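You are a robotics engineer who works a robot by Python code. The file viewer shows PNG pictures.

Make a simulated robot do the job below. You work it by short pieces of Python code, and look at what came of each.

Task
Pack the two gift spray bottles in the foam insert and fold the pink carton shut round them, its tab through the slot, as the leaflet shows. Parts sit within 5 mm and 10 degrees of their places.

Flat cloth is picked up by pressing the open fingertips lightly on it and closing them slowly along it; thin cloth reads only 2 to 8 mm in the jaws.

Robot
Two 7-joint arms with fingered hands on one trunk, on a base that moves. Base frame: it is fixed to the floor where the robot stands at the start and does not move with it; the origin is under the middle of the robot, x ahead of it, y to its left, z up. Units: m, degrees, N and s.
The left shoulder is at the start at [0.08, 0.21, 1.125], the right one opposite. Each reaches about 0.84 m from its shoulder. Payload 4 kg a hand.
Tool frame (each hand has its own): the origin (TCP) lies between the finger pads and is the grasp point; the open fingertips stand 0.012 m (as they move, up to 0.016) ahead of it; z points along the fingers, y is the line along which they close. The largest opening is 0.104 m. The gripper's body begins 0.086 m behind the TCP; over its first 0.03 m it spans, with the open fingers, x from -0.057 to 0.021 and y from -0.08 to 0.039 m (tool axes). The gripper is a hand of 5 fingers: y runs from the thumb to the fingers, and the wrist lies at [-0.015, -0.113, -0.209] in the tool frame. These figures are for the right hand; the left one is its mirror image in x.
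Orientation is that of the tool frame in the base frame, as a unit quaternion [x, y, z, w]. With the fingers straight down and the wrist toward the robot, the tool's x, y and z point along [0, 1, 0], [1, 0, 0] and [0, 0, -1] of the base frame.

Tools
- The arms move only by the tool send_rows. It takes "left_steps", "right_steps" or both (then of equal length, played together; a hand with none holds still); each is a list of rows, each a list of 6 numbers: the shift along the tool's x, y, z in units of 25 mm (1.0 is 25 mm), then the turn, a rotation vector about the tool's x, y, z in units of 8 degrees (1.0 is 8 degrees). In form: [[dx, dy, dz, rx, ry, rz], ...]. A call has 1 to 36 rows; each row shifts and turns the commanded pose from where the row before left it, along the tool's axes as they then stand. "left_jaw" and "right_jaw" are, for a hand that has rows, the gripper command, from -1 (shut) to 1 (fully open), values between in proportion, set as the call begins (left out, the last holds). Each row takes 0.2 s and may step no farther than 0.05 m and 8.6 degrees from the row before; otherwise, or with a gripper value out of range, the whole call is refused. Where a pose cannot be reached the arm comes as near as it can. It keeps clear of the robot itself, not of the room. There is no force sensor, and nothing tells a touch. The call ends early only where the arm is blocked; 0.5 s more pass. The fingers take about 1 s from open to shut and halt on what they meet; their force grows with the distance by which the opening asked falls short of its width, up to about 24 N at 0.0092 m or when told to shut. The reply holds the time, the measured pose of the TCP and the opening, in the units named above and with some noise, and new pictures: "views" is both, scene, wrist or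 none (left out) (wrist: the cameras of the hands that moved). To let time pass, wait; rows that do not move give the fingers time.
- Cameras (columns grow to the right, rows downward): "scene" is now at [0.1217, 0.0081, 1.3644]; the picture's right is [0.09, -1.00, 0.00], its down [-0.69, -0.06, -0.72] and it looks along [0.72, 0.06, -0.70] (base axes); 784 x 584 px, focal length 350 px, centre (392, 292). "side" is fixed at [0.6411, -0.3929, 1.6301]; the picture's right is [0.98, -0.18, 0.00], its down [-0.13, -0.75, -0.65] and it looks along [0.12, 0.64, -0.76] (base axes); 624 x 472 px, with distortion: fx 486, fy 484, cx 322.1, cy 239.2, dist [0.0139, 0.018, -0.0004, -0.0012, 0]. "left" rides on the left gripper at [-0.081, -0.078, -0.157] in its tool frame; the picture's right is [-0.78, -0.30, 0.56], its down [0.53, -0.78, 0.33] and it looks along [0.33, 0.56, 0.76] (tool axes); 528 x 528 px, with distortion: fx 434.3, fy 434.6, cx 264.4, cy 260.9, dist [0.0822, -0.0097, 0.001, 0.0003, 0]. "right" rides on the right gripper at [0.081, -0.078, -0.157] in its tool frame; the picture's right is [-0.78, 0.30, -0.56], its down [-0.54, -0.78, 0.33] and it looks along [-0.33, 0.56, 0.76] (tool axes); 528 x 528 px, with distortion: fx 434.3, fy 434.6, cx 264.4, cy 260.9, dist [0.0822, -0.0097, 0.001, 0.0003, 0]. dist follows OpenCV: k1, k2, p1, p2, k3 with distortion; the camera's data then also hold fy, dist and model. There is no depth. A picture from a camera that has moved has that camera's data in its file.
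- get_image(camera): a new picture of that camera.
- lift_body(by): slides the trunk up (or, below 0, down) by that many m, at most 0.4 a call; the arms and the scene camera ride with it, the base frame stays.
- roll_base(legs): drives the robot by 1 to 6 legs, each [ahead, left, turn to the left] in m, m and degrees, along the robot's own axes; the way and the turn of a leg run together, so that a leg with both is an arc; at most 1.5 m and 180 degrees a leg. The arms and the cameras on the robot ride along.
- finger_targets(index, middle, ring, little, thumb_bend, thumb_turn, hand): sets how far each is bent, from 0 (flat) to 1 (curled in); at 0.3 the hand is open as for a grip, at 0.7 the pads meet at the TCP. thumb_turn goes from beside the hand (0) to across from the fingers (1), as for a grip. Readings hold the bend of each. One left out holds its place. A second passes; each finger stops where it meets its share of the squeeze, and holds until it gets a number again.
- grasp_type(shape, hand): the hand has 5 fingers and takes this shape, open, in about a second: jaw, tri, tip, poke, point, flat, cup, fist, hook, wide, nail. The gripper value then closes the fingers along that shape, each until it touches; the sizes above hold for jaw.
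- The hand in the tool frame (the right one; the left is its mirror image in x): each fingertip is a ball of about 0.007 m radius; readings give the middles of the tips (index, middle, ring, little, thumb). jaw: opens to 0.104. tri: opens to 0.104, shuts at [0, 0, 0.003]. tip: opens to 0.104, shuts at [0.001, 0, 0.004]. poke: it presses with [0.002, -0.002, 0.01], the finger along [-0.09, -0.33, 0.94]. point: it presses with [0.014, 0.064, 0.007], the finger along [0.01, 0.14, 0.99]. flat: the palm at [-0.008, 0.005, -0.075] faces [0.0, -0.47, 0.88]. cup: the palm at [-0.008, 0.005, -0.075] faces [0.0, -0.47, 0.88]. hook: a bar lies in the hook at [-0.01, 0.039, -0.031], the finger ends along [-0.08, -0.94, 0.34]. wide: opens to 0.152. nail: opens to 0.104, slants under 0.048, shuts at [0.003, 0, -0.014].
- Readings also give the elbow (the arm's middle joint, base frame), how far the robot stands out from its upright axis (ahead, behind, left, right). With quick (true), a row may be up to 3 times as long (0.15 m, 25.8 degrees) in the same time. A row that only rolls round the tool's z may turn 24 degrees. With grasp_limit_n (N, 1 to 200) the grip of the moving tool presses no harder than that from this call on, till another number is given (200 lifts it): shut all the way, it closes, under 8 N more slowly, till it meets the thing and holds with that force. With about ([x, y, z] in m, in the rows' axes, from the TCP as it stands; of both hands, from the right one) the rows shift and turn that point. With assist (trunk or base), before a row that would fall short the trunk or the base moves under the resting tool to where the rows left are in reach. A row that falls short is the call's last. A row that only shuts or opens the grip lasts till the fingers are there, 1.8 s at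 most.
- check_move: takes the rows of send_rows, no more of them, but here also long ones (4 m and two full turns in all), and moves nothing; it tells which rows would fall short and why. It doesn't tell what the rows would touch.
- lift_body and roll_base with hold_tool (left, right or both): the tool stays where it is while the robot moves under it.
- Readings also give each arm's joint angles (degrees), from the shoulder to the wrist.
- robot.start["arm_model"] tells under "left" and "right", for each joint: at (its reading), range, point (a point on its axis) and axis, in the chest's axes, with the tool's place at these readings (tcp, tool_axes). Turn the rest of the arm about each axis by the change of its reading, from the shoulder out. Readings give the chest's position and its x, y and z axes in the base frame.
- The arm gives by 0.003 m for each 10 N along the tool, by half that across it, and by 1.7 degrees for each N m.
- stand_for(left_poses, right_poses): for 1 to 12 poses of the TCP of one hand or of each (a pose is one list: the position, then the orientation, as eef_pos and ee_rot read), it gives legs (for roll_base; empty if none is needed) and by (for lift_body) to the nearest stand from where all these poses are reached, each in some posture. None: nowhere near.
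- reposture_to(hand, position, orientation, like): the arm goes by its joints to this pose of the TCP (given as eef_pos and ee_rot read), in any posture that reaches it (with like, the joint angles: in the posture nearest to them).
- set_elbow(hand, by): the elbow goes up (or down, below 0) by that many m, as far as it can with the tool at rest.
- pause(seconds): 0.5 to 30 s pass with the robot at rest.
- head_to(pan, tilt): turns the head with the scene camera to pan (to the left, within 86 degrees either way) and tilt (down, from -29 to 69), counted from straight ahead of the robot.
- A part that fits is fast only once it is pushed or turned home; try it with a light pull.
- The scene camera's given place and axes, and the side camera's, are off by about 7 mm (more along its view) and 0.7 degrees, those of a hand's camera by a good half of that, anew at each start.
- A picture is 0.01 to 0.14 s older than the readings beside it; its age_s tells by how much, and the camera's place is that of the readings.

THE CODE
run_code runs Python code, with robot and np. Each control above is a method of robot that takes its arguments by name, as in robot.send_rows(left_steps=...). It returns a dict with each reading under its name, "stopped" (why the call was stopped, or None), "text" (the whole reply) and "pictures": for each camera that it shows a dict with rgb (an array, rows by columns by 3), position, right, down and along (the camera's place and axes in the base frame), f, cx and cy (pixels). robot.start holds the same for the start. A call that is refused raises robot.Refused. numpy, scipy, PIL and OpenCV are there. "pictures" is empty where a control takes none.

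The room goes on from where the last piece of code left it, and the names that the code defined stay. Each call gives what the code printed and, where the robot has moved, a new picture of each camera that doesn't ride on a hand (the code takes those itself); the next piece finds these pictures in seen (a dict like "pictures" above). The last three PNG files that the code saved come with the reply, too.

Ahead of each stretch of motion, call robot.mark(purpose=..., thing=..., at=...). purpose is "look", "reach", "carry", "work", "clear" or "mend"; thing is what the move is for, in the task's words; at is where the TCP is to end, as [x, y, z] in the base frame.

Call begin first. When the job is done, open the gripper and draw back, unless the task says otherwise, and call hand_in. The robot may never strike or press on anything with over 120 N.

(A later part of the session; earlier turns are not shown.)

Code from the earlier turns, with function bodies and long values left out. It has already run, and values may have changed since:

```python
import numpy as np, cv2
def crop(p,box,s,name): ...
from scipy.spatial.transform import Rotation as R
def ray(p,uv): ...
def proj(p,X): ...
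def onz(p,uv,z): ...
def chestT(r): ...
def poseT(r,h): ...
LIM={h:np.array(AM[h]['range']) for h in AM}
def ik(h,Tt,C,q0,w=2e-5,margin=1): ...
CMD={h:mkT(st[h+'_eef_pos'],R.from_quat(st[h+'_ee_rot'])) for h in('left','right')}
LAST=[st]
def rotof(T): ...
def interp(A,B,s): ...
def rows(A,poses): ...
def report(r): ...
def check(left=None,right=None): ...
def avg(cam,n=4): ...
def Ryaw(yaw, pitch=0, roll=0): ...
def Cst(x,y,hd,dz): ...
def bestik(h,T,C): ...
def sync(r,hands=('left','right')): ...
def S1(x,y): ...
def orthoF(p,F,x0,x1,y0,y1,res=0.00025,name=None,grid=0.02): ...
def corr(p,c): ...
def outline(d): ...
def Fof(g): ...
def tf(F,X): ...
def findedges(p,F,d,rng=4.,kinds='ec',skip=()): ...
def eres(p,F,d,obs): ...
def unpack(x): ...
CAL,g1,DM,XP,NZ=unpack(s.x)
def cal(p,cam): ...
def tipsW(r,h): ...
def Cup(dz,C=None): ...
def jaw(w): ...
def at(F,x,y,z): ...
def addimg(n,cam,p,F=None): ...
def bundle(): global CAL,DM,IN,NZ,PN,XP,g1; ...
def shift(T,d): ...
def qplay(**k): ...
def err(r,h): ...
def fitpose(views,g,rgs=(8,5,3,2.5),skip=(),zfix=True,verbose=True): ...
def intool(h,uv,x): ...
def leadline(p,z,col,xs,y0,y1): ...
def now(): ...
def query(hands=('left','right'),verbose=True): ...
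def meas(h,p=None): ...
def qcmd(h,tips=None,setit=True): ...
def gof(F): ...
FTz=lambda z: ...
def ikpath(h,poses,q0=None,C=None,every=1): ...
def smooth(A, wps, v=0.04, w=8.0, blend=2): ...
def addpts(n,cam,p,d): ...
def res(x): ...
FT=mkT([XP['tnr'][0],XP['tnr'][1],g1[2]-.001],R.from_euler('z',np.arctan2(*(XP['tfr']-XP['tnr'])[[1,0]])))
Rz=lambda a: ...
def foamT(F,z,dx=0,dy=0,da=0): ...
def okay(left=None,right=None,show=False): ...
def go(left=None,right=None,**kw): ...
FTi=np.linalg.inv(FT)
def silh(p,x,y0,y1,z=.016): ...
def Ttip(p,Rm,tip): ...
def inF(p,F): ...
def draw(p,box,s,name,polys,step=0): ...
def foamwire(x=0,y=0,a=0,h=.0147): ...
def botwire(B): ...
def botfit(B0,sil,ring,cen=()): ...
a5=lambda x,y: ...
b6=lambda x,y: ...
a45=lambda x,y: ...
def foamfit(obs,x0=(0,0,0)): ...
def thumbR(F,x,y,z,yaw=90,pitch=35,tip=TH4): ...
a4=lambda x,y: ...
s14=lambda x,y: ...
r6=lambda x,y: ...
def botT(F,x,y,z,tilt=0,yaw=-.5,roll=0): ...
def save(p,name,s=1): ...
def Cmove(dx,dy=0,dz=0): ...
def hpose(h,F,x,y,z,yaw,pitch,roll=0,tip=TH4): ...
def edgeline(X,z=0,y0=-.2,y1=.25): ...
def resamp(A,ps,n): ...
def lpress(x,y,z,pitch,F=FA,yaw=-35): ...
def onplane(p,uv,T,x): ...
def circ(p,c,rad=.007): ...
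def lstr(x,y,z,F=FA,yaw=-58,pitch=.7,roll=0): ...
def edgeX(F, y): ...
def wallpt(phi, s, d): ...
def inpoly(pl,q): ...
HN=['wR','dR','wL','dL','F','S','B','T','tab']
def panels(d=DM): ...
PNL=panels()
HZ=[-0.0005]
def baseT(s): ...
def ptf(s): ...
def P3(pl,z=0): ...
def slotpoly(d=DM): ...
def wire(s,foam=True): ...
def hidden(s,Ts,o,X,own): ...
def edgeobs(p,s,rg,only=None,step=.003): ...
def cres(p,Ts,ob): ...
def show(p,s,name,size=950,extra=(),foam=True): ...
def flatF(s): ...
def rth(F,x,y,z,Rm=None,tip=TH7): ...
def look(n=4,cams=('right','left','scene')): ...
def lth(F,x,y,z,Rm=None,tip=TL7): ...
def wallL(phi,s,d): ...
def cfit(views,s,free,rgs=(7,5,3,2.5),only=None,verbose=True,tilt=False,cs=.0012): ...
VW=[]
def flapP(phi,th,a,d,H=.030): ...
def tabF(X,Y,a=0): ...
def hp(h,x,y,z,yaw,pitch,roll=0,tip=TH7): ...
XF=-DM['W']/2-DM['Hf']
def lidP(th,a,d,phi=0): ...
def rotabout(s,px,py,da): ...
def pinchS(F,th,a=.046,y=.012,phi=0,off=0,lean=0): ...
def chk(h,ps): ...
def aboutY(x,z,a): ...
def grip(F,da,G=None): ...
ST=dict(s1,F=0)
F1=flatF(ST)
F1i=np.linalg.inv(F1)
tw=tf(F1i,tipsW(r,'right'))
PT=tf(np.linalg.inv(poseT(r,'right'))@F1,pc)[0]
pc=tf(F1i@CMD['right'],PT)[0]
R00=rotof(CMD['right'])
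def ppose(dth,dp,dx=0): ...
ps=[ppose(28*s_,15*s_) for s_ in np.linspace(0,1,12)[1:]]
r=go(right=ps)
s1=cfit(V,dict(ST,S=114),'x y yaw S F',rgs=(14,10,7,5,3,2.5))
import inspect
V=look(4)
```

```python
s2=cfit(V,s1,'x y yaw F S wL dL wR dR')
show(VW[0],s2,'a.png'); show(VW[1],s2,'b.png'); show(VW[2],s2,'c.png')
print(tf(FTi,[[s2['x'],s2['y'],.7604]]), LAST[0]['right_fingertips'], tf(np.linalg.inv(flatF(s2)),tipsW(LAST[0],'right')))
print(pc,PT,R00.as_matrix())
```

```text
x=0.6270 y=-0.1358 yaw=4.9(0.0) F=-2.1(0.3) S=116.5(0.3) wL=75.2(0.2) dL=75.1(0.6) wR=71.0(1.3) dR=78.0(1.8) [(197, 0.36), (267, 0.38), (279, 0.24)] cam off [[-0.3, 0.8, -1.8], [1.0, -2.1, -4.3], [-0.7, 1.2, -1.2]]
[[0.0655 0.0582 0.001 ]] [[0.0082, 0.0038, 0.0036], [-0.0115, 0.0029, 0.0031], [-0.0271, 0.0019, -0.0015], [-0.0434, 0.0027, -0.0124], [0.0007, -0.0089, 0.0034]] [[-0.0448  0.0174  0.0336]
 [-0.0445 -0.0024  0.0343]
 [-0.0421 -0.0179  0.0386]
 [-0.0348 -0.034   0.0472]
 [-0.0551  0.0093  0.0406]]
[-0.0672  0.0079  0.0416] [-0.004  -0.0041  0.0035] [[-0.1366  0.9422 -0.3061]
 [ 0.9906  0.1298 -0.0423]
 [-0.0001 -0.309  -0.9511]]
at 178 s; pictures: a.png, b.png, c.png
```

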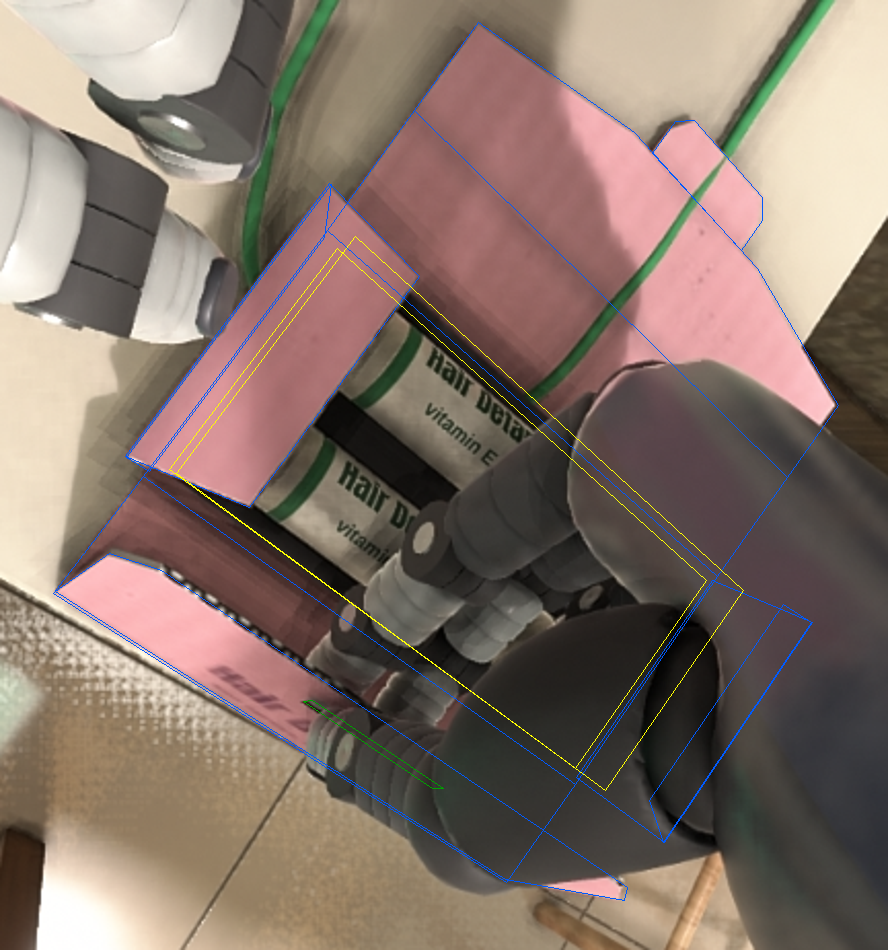

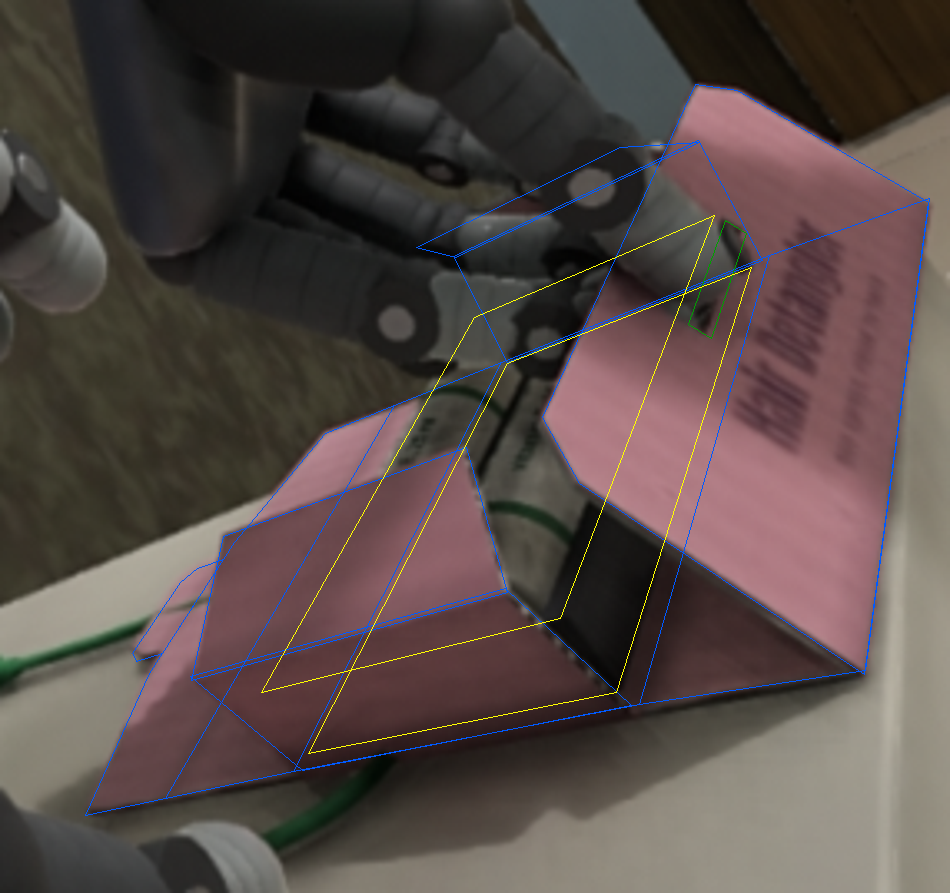

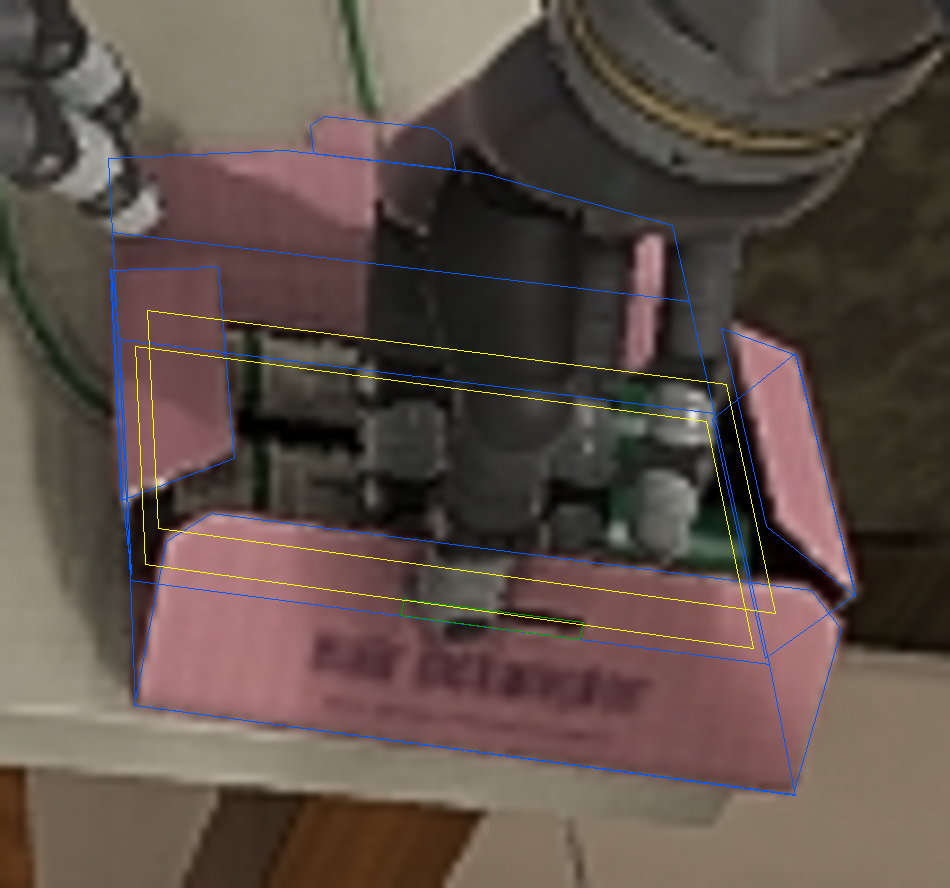

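```python
import linecache
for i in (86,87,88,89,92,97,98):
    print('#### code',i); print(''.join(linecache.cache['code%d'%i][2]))
save(V[1],'l.png',1.8); save(V[0],'r.png',1.8); save(V[2],'s.png',1.5)
```

```text
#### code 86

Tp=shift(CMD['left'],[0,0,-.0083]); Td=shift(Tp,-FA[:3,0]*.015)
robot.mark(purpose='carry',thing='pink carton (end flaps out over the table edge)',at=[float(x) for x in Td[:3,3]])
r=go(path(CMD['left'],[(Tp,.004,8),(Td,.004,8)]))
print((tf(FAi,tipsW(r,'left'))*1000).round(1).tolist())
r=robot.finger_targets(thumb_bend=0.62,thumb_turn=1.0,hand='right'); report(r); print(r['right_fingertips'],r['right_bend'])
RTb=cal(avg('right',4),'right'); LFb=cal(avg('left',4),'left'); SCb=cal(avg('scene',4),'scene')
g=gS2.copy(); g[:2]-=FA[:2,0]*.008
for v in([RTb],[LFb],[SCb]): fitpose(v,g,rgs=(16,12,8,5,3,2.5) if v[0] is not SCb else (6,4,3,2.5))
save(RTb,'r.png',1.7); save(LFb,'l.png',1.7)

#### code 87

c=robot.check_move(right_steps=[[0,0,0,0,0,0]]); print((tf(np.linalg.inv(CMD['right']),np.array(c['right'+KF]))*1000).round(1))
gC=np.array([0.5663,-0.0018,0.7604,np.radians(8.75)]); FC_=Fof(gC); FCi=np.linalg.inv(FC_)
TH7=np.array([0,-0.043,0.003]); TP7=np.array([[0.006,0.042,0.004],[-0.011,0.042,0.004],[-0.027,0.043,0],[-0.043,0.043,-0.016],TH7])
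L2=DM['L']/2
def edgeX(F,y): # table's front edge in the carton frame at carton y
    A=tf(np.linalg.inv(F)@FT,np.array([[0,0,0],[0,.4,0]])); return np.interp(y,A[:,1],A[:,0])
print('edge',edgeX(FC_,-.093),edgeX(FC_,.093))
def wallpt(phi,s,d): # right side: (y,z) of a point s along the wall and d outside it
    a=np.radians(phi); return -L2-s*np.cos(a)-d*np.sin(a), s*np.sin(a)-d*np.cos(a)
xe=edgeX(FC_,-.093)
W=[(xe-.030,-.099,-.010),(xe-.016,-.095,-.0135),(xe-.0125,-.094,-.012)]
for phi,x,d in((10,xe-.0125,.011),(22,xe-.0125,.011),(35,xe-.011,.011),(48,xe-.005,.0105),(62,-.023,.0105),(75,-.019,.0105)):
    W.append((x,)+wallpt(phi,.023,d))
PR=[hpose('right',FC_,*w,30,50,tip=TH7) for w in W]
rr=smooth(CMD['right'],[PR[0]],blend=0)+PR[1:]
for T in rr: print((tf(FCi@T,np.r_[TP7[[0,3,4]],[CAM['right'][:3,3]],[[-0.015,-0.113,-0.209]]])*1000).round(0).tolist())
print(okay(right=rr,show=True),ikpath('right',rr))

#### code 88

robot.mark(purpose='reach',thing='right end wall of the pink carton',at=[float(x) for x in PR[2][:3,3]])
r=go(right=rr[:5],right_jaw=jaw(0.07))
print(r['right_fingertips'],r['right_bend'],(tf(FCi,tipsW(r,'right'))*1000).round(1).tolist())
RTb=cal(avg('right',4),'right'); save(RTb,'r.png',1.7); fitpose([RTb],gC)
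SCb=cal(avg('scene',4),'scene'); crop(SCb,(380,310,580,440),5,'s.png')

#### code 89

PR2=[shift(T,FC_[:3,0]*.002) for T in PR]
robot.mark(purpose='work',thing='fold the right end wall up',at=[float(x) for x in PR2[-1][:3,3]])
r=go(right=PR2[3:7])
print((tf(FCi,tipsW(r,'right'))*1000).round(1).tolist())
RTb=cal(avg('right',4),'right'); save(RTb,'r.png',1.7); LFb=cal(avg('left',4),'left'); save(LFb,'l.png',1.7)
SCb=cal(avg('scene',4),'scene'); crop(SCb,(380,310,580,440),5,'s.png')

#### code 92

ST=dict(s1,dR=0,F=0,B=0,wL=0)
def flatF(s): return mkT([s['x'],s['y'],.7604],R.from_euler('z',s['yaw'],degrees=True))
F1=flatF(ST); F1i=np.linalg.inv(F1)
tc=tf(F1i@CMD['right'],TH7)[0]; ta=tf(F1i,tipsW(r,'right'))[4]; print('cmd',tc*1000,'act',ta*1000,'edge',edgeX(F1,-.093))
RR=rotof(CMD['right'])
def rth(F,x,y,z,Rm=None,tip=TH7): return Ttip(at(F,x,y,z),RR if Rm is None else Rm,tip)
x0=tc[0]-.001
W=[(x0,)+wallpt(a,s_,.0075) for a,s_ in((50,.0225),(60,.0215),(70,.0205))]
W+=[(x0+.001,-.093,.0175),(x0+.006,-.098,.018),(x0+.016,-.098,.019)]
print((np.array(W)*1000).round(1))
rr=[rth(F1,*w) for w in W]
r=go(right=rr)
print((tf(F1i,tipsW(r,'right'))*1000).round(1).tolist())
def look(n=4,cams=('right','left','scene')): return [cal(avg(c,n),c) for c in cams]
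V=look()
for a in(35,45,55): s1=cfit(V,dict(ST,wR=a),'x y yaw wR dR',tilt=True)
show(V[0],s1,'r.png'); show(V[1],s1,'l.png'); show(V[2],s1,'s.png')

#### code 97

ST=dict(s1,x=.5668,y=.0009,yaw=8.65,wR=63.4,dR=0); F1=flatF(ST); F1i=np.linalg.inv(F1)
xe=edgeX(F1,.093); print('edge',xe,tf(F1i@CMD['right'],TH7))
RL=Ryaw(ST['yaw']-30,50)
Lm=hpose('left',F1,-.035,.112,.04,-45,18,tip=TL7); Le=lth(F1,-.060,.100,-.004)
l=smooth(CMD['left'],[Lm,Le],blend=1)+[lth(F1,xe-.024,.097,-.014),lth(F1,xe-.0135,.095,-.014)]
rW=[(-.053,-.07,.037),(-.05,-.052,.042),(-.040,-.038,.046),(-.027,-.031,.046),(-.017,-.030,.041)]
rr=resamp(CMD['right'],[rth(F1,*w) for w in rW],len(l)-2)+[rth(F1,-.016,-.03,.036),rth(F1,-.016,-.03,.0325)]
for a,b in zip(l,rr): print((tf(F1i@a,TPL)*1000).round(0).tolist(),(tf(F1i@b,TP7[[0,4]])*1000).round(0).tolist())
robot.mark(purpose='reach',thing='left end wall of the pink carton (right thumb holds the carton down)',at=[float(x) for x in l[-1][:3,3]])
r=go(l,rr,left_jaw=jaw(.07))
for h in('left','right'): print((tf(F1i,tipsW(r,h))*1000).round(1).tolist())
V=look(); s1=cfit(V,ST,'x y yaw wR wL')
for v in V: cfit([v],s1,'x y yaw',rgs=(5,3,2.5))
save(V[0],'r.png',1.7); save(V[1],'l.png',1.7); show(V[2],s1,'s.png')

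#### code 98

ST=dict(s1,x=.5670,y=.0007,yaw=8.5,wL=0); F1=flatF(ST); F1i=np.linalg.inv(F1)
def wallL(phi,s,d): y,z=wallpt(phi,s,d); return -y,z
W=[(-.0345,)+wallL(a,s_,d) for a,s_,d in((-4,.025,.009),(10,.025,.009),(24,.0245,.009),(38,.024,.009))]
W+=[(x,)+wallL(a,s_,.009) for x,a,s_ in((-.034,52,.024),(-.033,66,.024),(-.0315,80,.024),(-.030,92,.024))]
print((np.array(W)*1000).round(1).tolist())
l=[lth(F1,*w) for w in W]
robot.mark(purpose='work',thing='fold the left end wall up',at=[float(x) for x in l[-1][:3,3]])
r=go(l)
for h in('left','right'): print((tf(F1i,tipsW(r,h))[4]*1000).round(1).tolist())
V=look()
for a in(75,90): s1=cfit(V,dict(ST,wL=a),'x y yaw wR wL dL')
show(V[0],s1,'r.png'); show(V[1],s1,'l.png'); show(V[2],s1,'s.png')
at 178 s; pictures: l.png, r.png, s.png
```

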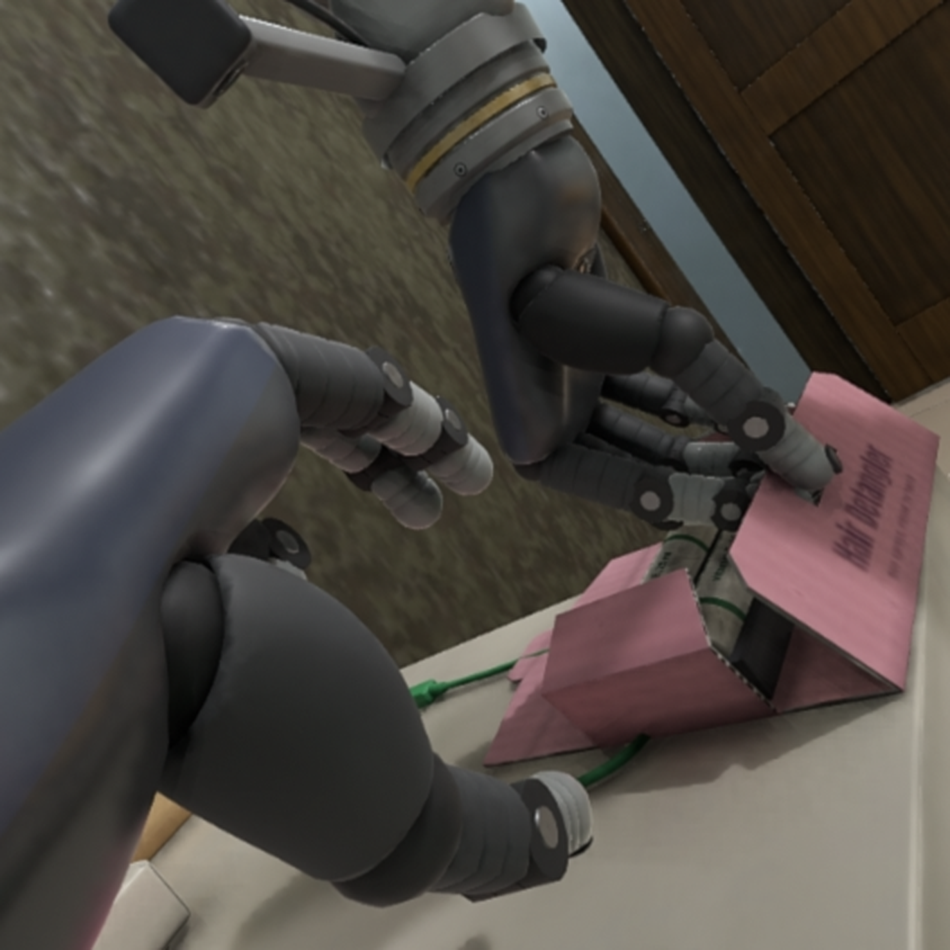

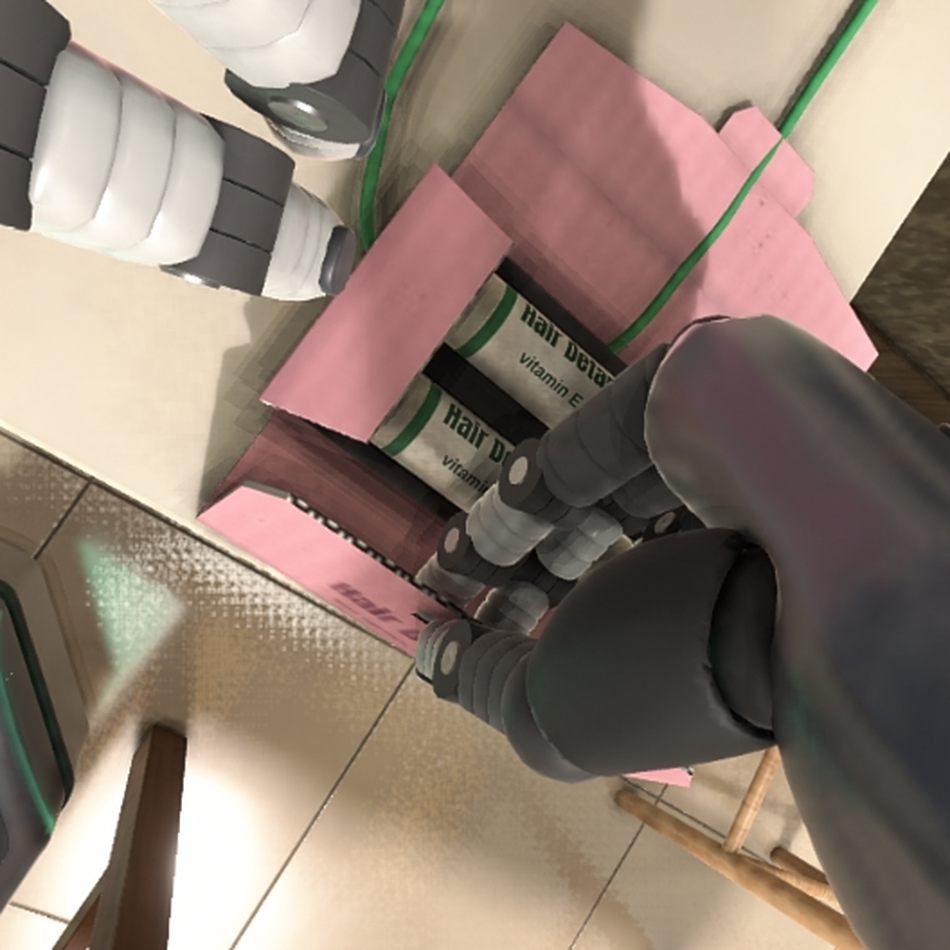

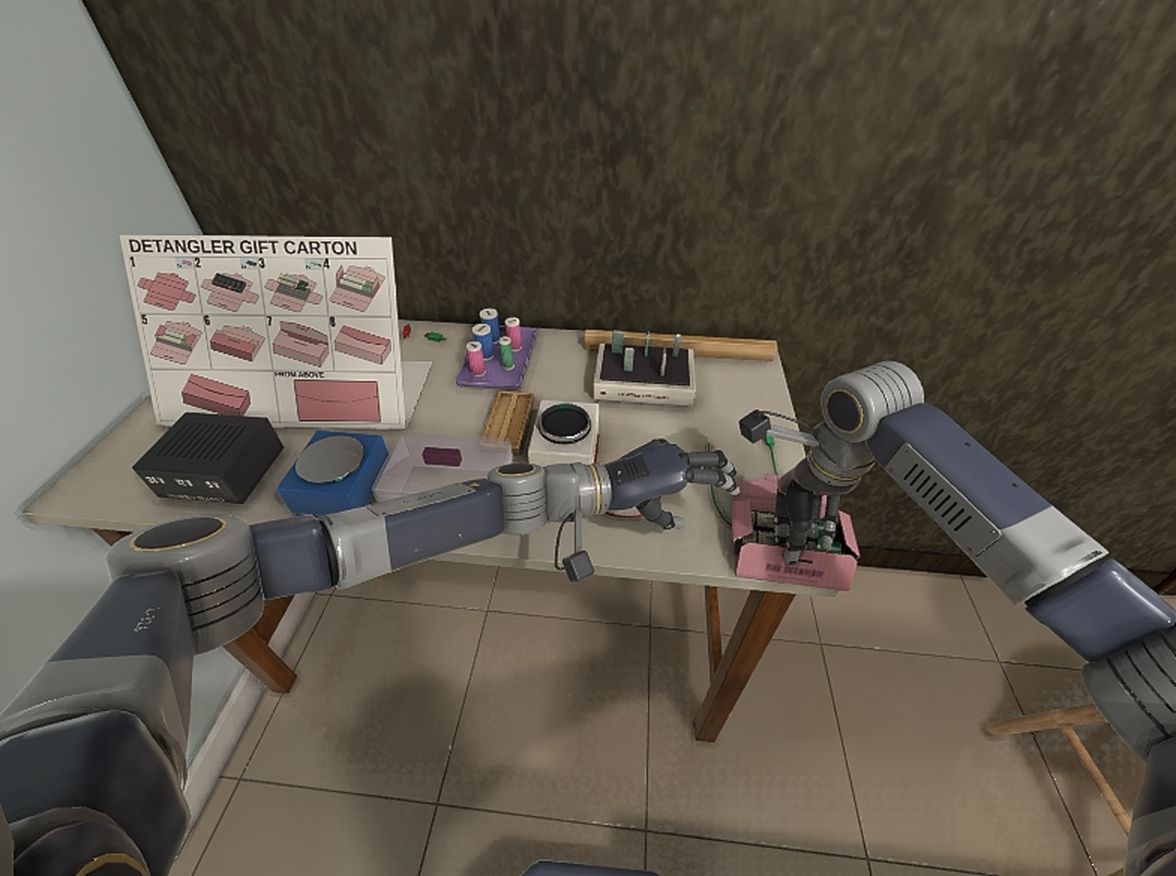

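```python
crop(V[1],(230,0,500,310),3.2,'l.png'); crop(V[2],(300,270,510,410),5,'s.png')
sd=cal(avg('side',3),'side'); save(sd,'d.png',1.6)
```

```text
at 178 s; pictures: l.png, s.png, d.png
```

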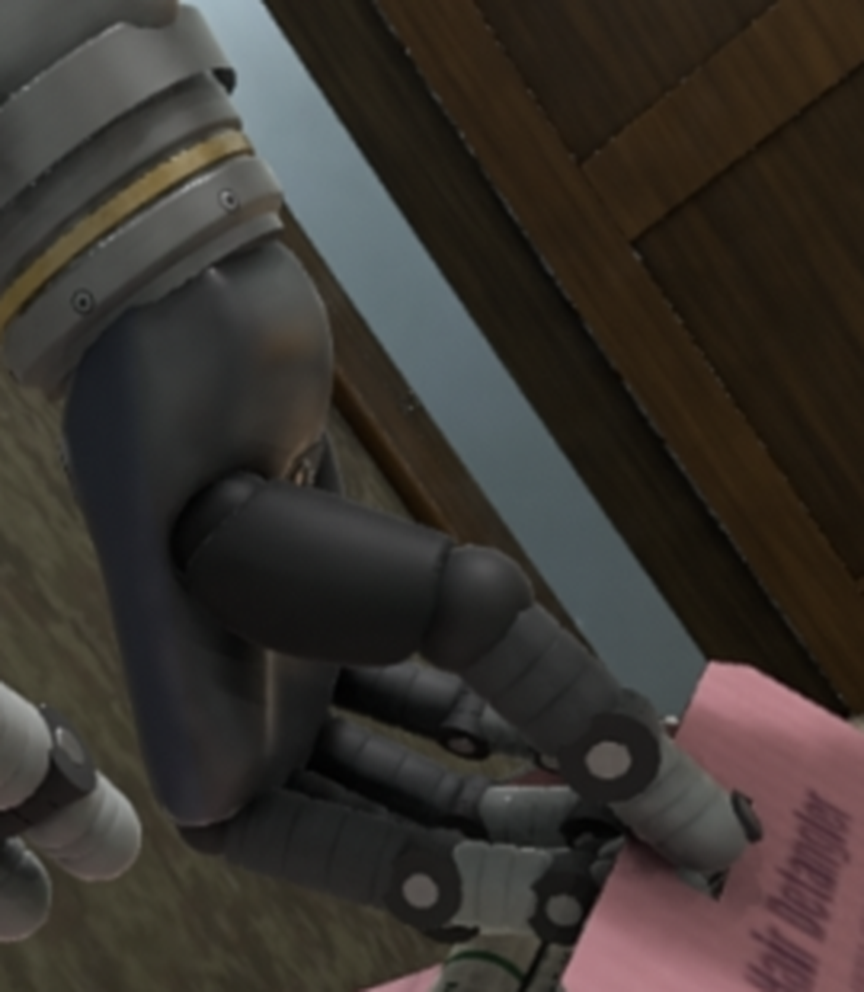

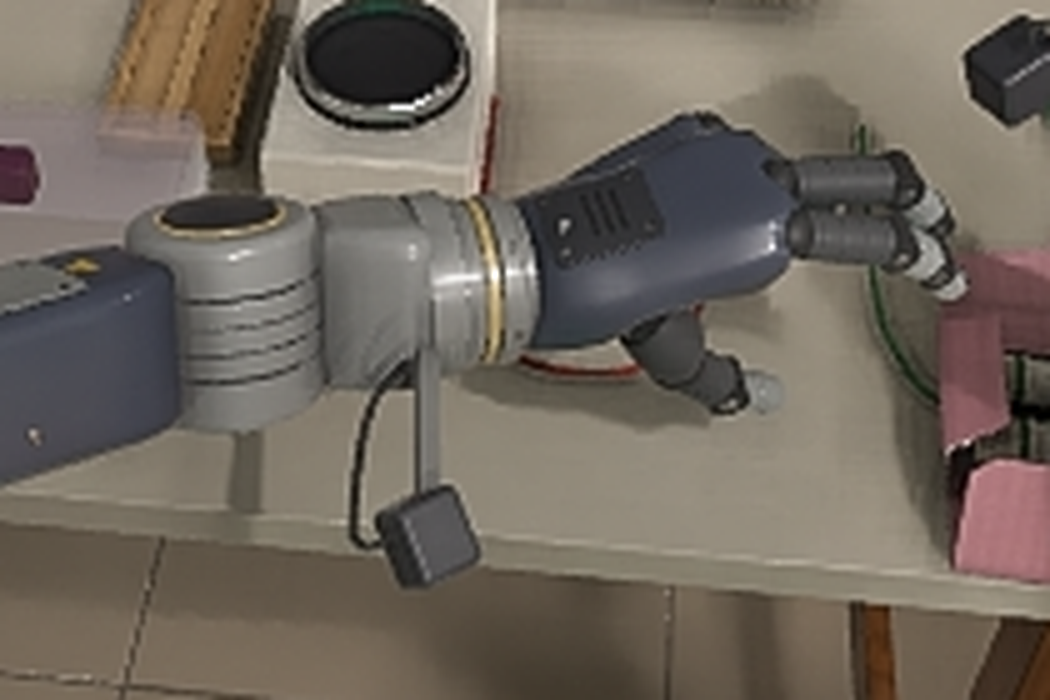

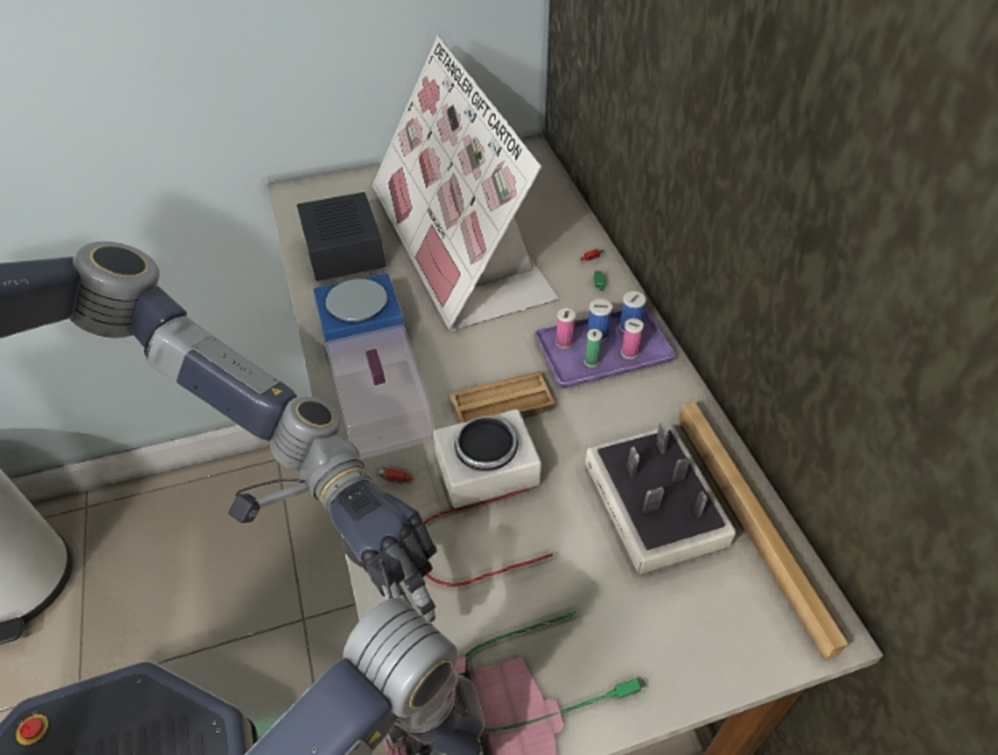

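```python
TR=poseT(LAST[0],'right'); TLf=poseT(LAST[0],'left')
def bp(p,uv,T,x):
    o,d=ray(p,uv); Ti=np.linalg.inv(T); o=tf(Ti,o)[0]; d=Ti[:3,:3]@d
    t=(x-o[0])/d[0]; return (o+t*d)*1000, t
Vl=VW[1]
for nm,uv,x in (('th tip',(705,830),.0007),('th IP',(607,760),.010),('th MCP',(475,605),.003),('th CMC',(235,530),.008),('ix DIP',(563,908),.015),('ix PIP',(420,890),.016),('ix MCP',(215,810),.008),('palm knuckle back',(165,815),.008),('heel',(330,360),-.01),('back',(65,440),-.0),('flange lo',(280,200),-.015),('flange up',(5,350),-.015),('thenar lo',(350,665),.005),('thenar up',(390,518),.005)):
    u=(np.array(uv)/3.2+[230,0]-.5); P,t=bp(Vl,u,TR,x); print(nm,P.round(1),'mm/px(zoom)',round(t*1000/434/3.2,3))
print('left hand seen from scene')
for nm,uv,x in (('th tip',(765,392),0),('th IP',(730,400),-.010),('th MCP',(690,372),-.003),('th CMC',(645,335),-.008),('ix tip',(952,287),-.009),('ix DIP',(930,265),-.012),('ix PIP',(900,245),-.012),('ix MCP',(795,237),-.009)):
    u=(np.array(uv)/5+[300,270]-.5); P,t=bp(V[2],u,TLf,x); print(nm,P.round(1))
print(proj(V[2],tipsW(LAST[0],'left')[[0,4]]), (np.array([[952,287],[765,392]])/5+[300,270]-.5))
```

```text
th tip [ 0.7 -7.   6. ] mm/px(zoom) 0.194
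th IP [ 10.  -16.3 -14.3] mm/px(zoom) 0.184
th MCP [  3.  -29.5 -46. ] mm/px(zoom) 0.186
th CMC [  8.  -26.5 -90.7] mm/px(zoom) 0.189
ix DIP [15.  11.3 -8.7] mm/px(zoom) 0.191
ix PIP [ 16.   20.9 -32.5] mm/px(zoom) 0.194
ix MCP [  8.   31.3 -76.9] mm/px(zoom) 0.207
palm knuckle back [  8.   38.2 -86.8] mm/px(zoom) 0.211
heel [-10.  -55.1 -88.7] mm/px(zoom) 0.194
back [   0.   -25.4 -131.7] mm/px(zoom) 0.204
flange lo [ -15.   -75.3 -107.9] mm/px(zoom) 0.197
flange up [ -15.   -31.2 -156. ] mm/px(zoom) 0.219
thenar lo [  5.   -9.9 -62.4] mm/px(zoom) 0.192
thenar up [  5.  -38.7 -65.3] mm/px(zoom) 0.184
left hand seen from scene
th tip [  0.  -43.1   2.8]
th IP [-10.  -46.1 -21.7]
th MCP [ -3.  -46.7 -41.7]
th CMC [ -8.  -36.2 -82.1]
ix tip [-9.  41.4 10.1]
ix DIP [-12.   46.2 -14.1]
ix PIP [-12.   47.1 -35. ]
ix MCP [ -9.   28.2 -72.5]
[[488.498  325.8618]
 [452.1967 348.7327]] [[489.9 326.9]
 [452.5 347.9]]
at 178 s; pictures: none, as the robot has not moved
```

```python
print(list(robot.start['pictures'].keys()))
save(robot.start['pictures']['scene'],'s.png',1.5)
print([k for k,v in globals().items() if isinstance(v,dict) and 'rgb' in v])
print(np.round(FT,4))
for uv in ((657,487),): print(onz(V[2],np.array(uv),0))
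```

```text
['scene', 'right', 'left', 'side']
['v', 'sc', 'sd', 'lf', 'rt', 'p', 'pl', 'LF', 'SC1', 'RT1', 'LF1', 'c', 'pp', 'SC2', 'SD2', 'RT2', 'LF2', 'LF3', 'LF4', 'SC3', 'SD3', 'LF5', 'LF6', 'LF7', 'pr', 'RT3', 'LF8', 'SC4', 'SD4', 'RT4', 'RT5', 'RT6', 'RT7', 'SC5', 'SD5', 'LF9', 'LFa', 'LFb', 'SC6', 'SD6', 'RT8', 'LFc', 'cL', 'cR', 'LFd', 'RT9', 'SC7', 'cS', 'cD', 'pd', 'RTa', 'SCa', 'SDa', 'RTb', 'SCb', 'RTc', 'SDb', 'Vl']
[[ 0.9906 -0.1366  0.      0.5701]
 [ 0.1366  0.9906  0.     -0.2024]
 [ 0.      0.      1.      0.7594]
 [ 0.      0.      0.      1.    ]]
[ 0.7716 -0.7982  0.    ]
at 178 s; pictures: s.png
```

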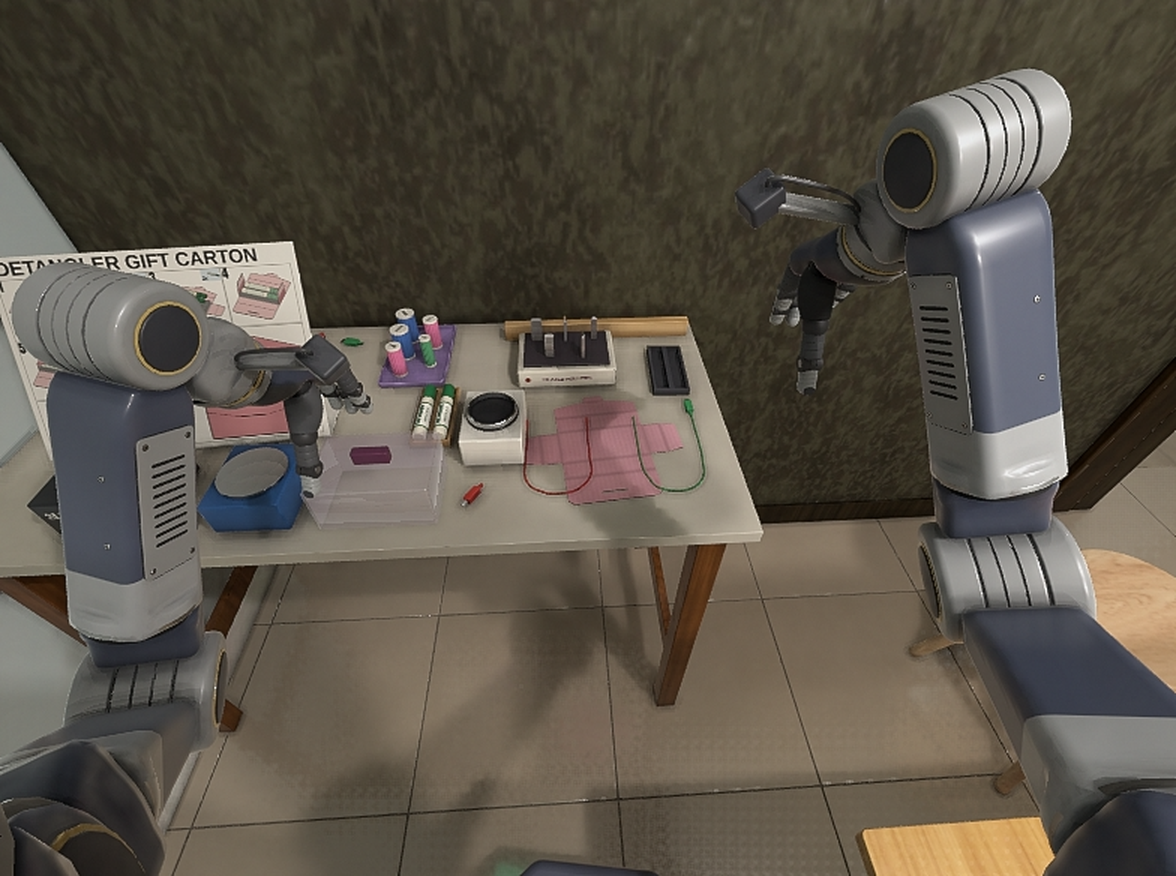

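```python
p0=robot.start['pictures']['scene']
for uv in ((915,650),(1003,788)): print('foot',onz(p0,np.array(uv)/1.5,0.01))
for z in (.45,.55,.65,.75): print(z,[onz(p0,np.array(uv)/1.5,z).round(2)[:2].tolist() for uv in ((1090,550),(1175,582),(1097,610),(1175,690))],'bench',onz(p0,np.array((862,830))/1.5,z).round(2)[:2])
print('table leg foot',onz(p0,np.array((665,703))/1.5,0),'top',onz(p0,np.array((708,548))/1.5,.72))
XB=DM['W']/2+DM['Hb']
def backP(th,a,d,phi=0):
    u,z=flapP(phi,th,a,d,DM['Hb']); return DM['W']/2+u,z
def sideP(F,th,a=.0155,y=-.063,lag=0,ya=0,el=0,phi=0,d=0):
    x,z=backP(th,a,d,phi)
    R0_=R.from_matrix(np.array([[1,0,0],[0,0,-1],[0,1,0]]).T)
    Rm=rotof(F)*R.from_euler('y',-(th+phi+lag),degrees=True)*R.from_euler('z',-ya,degrees=True)*R.from_euler('x',-el,degrees=True)*R0_
    return Ttip(at(F,x,y,z-.0005),Rm,np.array([0,0,.0035]))
F3=tabF(.058,.054)
print(sideP(F3,0).round(3),sideP(F3,115,lag=8).round(3))
C0=chestT(LAST[0])
rng=np.random.default_rng(0)
def allik(h,T,C,n=25):
    out=[]
    for i in range(n):
        q0=rng.uniform(LIM[h][:,0]*.8,LIM[h][:,1]*.8)
        q,e,a=ik(h,T,C,q0)
        if e<.001 and a<.5: out.append(q)
    return out
for dx,dz in ((0,0),(.05,0),(.1,0),(.1,-.1),(.15,-.1)):
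    C=shift(C0,C0[:3,0]*dx+[0,0,dz])
    for th in (0,60,123):
        qs=allik('right',sideP(F3,th),C,10)
        print(dx,dz,th,len(qs),[q.round(0).astype(int).tolist() for q in qs[:3]])
```

```text
foot [ 0.7936 -0.7935  0.01  ]
foot [ 0.492  -0.8753  0.01  ]
0.45 [[0.82, -0.97], [0.76, -1.09], [0.68, -0.9], [0.54, -0.94]] bench [ 0.3  -0.37]
0.55 [[0.74, -0.86], [0.69, -0.97], [0.62, -0.8], [0.5, -0.84]] bench [ 0.28 -0.32]
0.65 [[0.67, -0.75], [0.62, -0.85], [0.56, -0.7], [0.45, -0.73]] bench [ 0.26 -0.28]
0.75 [[0.59, -0.65], [0.55, -0.73], [0.5, -0.6], [0.4, -0.63]] bench [ 0.24 -0.24]
table leg foot [ 0.6094 -0.1401  0.    ] top [ 0.5709 -0.1282  0.72  ]
[[ 0.991  0.    -0.137  0.714]
 [ 0.137  0.     0.991 -0.195]
 [ 0.    -1.     0.     0.76 ]
 [ 0.     0.     0.     1.   ]] [[-0.54   0.831 -0.137  0.692]
 [-0.074  0.115  0.991 -0.198]
 [ 0.839  0.545 -0.     0.774]
 [ 0.     0.     0.     1.   ]]
0 0 0 0 []
0 0 60 0 []
0 0 123 0 []
0.05 0 0 0 []
0.05 0 60 9 [[47, 66, -135, 23, -155, -73, -12], [48, 65, -134, 23, 23, 73, 168], [35, 47, 11, 23, 63, -89, 3]]
0.05 0 123 0 []
0.1 0 0 8 [[29, 58, 43, 16, 2, -106, 50], [32, 57, 17, 16, 28, -105, 53], [28, 59, 52, 16, -7, -106, 48]]
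0.1 0 60 6 [[31, 37, 27, 41, 53, -99, 6], [42, 35, 0, 41, 71, -93, 9], [64, 63, -117, 41, -3, 66, 171]]
0.1 0 123 0 []
0.1 -0.1 0 10 [[55, 73, -89, 39, -51, 93, -108], [41, 55, -19, 39, 65, -114, 74], [16, 79, 107, 39, -65, -114, 38]]
0.1 -0.1 60 8 [[-106, -52, 106, 60, 123, -71, 24], [75, 57, -83, 60, -47, 68, -159], [62, 39, -39, 60, 96, -86, 29]]
0.1 -0.1 123 5 [[33, 38, 24, 35, 89, -108, -42], [26, 41, 47, 35, -109, 114, 137], [34, 38, 20, 35, 92, -108, -42]]
0.15 -0.1 0 9 [[56, 50, -39, 55, -98, 113, -99], [19, 93, 137, 55, 80, 103, -156], [54, 49, -35, 55, 79, -114, 81]]
0.15 -0.1 60 10 [[19, 87, 135, 71, -65, -109, -36], [75, 86, -133, 71, -163, -58, -14], [-94, -52, 97, 71, -55, 70, -156]]
0.15 -0.1 123 8 [[63, 71, -146, 48, -129, -97, -82], [56, 29, -19, 48, 116, -102, -39], [-106, -60, 64, 48, -163, -88, -69]]
at 178 s; pictures: none, as the robot has not moved
```

```python
def frontP(F,phi,s=.025,y=-.050,d=.008,ya=0,el=0,ro=0,tip=(.009,.059,.0035)):
    x,z=lidP(0,s-DM['Hf'],d,phi)
    R0_=R.from_matrix(np.array([[1,0,0],[0,0,-1],[0,1,0]]).T)
    Rm=rotof(F)*R.from_euler('z',-ya,degrees=True)*R.from_euler('x',-el,degrees=True)*R.from_euler('y',-ro,degrees=True)*R0_
    return Ttip(at(F,x,y,z),Rm,np.array(tip))
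qs0=np.array([54,49,-45,55,70,-105,75.])
def ikseq(h,ps,C,q):
    Q=[];w=0
    for T in ps:
        q,e,a=ik(h,T,C,q); Q.append(q); w=max(w,e*1000,a)
    return np.array(Q),w
for a,Xc,Yc in ((0,.058,.054),(-15,.062,.066),(-25,.064,.075),(-35,.07,.08)):
    F=tabF(Xc,Yc,a)
    ps=[frontP(F,0),frontP(F,92)]+[sideP(F,t) for t in (0,30,60,90,125)]
    for dx,dz in ((0,-.1),(0,-.18),(.06,-.1),(.06,-.18),(.12,-.1),(.12,-.18)):
        C=shift(C0,C0[:3,0]*dx+[0,0,dz])
        Q,w=ikseq('right',ps,C,qs0)
        print(a,dx,dz,'err %.1f'%w,'q4',Q[:,3].round(0).astype(int).tolist(),'q6',Q[:,5].round(0).astype(int).tolist())
```

```text
0 0 -0.1 err 15.1 q4 [64, 61, 3, 14, 29, 21, 3] q6 [-114, -114, -98, -89, -81, -84, -97]
0 0 -0.18 err 9.2 q4 [67, 62, 3, 28, 42, 40, 14] q6 [-114, -114, -105, -92, -81, -79, -96]
0 0.06 -0.1 err 0.0 q4 [78, 75, 19, 43, 50, 44, 16] q6 [-114, -114, -103, -90, -82, -83, -101]
0 0.06 -0.18 err 0.0 q4 [81, 77, 30, 51, 60, 58, 41] q6 [-114, -114, -107, -92, -82, -80, -92]
0 0.12 -0.1 err 0.0 q4 [89, 87, 46, 60, 65, 59, 39] q6 [-114, -113, -102, -90, -83, -84, -98]
0 0.12 -0.18 err 0.0 q4 [92, 89, 53, 67, 74, 71, 57] q6 [-114, -113, -105, -92, -83, -82, -91]
-15 0 -0.1 err 0.0 q4 [85, 82, 27, 50, 58, 53, 29] q6 [-108, -108, -95, -81, -70, -69, -86]
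-15 0 -0.18 err 0.0 q4 [88, 84, 36, 57, 67, 66, 50] q6 [-111, -111, -100, -86, -73, -67, -78]
-15 0.06 -0.1 err 0.0 q4 [96, 94, 50, 66, 72, 67, 48] q6 [-114, -113, -99, -86, -75, -72, -85]
-15 0.06 -0.18 err 0.0 q4 [99, 96, 57, 73, 80, 78, 64] q6 [-114, -113, -102, -89, -76, -70, -78]
-15 0.12 -0.1 err 0.0 q4 [105, 104, 66, 78, 82, 77, 60] q6 [-114, -112, -98, -86, -77, -75, -86]
-15 0.12 -0.18 err 0.0 q4 [109, 106, 72, 85, 91, 88, 75] q6 [-114, -112, -102, -90, -79, -74, -80]
-25 0 -0.1 err 0.0 q4 [97, 95, 49, 66, 73, 68, 49] q6 [-103, -104, -91, -76, -62, -58, -73]
-25 0 -0.18 err 0.0 q4 [101, 97, 56, 73, 81, 80, 65] q6 [-106, -106, -96, -81, -66, -57, -66]
-25 0.06 -0.1 err 0.0 q4 [108, 106, 66, 79, 84, 79, 62] q6 [-113, -112, -97, -83, -70, -64, -76]
-25 0.06 -0.18 err 0.0 q4 [111, 108, 72, 86, 93, 91, 77] q6 [-112, -111, -100, -87, -73, -63, -69]
-25 0.12 -0.1 err 0.0 q4 [116, 115, 78, 90, 94, 88, 72] q6 [-114, -110, -94, -83, -74, -72, -79]
-25 0.12 -0.18 err 0.0 q4 [120, 117, 84, 97, 102, 99, 86] q6 [-114, -111, -101, -89, -78, -71, -74]
-35 0 -0.1 err 0.0 q4 [107, 105, 65, 79, 84, 79, 62] q6 [-98, -99, -87, -72, -55, -47, -62]
-35 0 -0.18 err 0.0 q4 [111, 107, 71, 85, 93, 91, 77] q6 [-102, -102, -92, -78, -60, -46, -54]
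-35 0.06 -0.1 err 0.0 q4 [117, 116, 78, 90, 94, 89, 72] q6 [-108, -108, -94, -80, -64, -56, -66]
-35 0.06 -0.18 err 0.0 q4 [121, 118, 84, 97, 103, 101, 87] q6 [-109, -109, -98, -84, -68, -56, -59]
-35 0.12 -0.1 err 7.2 q4 [125, 125, 89, 100, 103, 96, 81] q6 [-114, -109, -92, -82, -74, -72, -76]
-35 0.12 -0.18 err 0.0 q4 [130, 127, 95, 107, 112, 109, 95] q6 [-114, -111, -101, -89, -77, -68, -70]
at 178 s; pictures: none, as the robot has not moved
```

```python
ST=dict(s2,F=0); F1=flatF(ST); F1i=np.linalg.inv(F1)
G0=F1i@CMD['right']
F3=tabF(.062,.073,-25); F3i=np.linalg.inv(F3)
pc0=tf(G0,PT)[0]
def easeG(dth,dp):
    p=tf(aboutY(XF,-.0005,dth),pc0)[0]
    return Ttip(p,R.from_euler('y',dp,degrees=True)*rotof(G0),PT)
def sm(s): return s*s*(3-2*s)
ps=[interp(F1,F3,sm((i+1)/20))@G0 for i in range(20)]
ps+=[F3@easeG(-16*s_,-18*s_) for s_ in np.linspace(0,1,6)[1:]]
print(chk('right',ps),ikpath('right',ps)[:2])
if okay(right=ps):
    robot.mark(purpose='work',thing='set the slot lid crease and turn the carton over the table corner',at=[float(x) for x in ps[-1][:3,3]])
    r=robot.grasp_type(shape='poke',hand='left'); report(r); print(r['left_fingertips'],r['left_bend'])
    r=go(right=ps); print(r['t'],(tf(F3i,tipsW(r,'right'))*1000).round(1).tolist())
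    V=look(3); g=gof(F3)
    s1=cfit(V,dict(ST,x=g[0],y=g[1],yaw=np.degrees(g[3]),S=100),'x y yaw S F',rgs=(14,10,7,5,3,2.5)); print((FTi@flatF(s1))[:2,3])
    show(VW[0],s1,'r.png'); show(VW[1],s1,'l.png'); show(VW[2],s1,'s.png')
```

```text
every row is in reach (array([ 42.,  60., -80.,  93.,  39., -92.,  67.]), array([0., 0.]))
left pos [ 0.5979 -0.0128  0.8417] err mm [-0.1  1.5 -0.2] deg 0.2 gap 0.0 q [25.8, 61.7, -99.4, 68.1, 1.4, 25.5, 59.7]
right pos [ 0.5806 -0.1307  0.799 ] err mm [0.  0.3 1.4] deg 0.5 gap 0.0001 q [39.4, 64.9, -74.5, 73.3, 59.5, -92.3, 30.4]
[[-0.0015, 0.0032, 0.004], [0.0105, -0.0032, -0.0429], [0.0248, -0.0067, -0.052], [0.0381, -0.0081, -0.0555], [-0.0105, -0.0001, -0.0368]] [0.7, 0.9, 0.93, 0.92, 1.0, 0.94]
left pos [ 0.5978 -0.0128  0.8418] err mm [-0.2  1.5 -0.1] deg 0.1 gap 0.0 q [25.8, 61.8, -99.4, 68.1, 1.4, 25.5, 59.7]
right pos [ 0.5694 -0.096   0.8038] err mm [-0.1  0.3  1.5] deg 0.3 gap 0.0001 q [42.3, 60.6, -81.2, 93.6, 39.9, -91.8, 67.9]
184.9 [[-57.2, 17.3, 39.1], [-54.9, -2.4, 39.7], [-53.6, -17.9, 42.8], [-50.9, -32.4, 54.8], [-67.7, 8.7, 42.9]]
x=0.6220 y=-0.1182 yaw=-12.2(0.1) S=102.0(0.3) F=-2.9(0.3) [(166, 0.39), (224, 0.52), (276, 0.29)] cam off [[-1.4, -0.1, -1.2], [2.2, -0.1, -2.8], [-0.7, 0.1, -1.7]]
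[0.0629 0.0763]
at 185 s; pictures: scene, side, r.png, l.png, s.png
```

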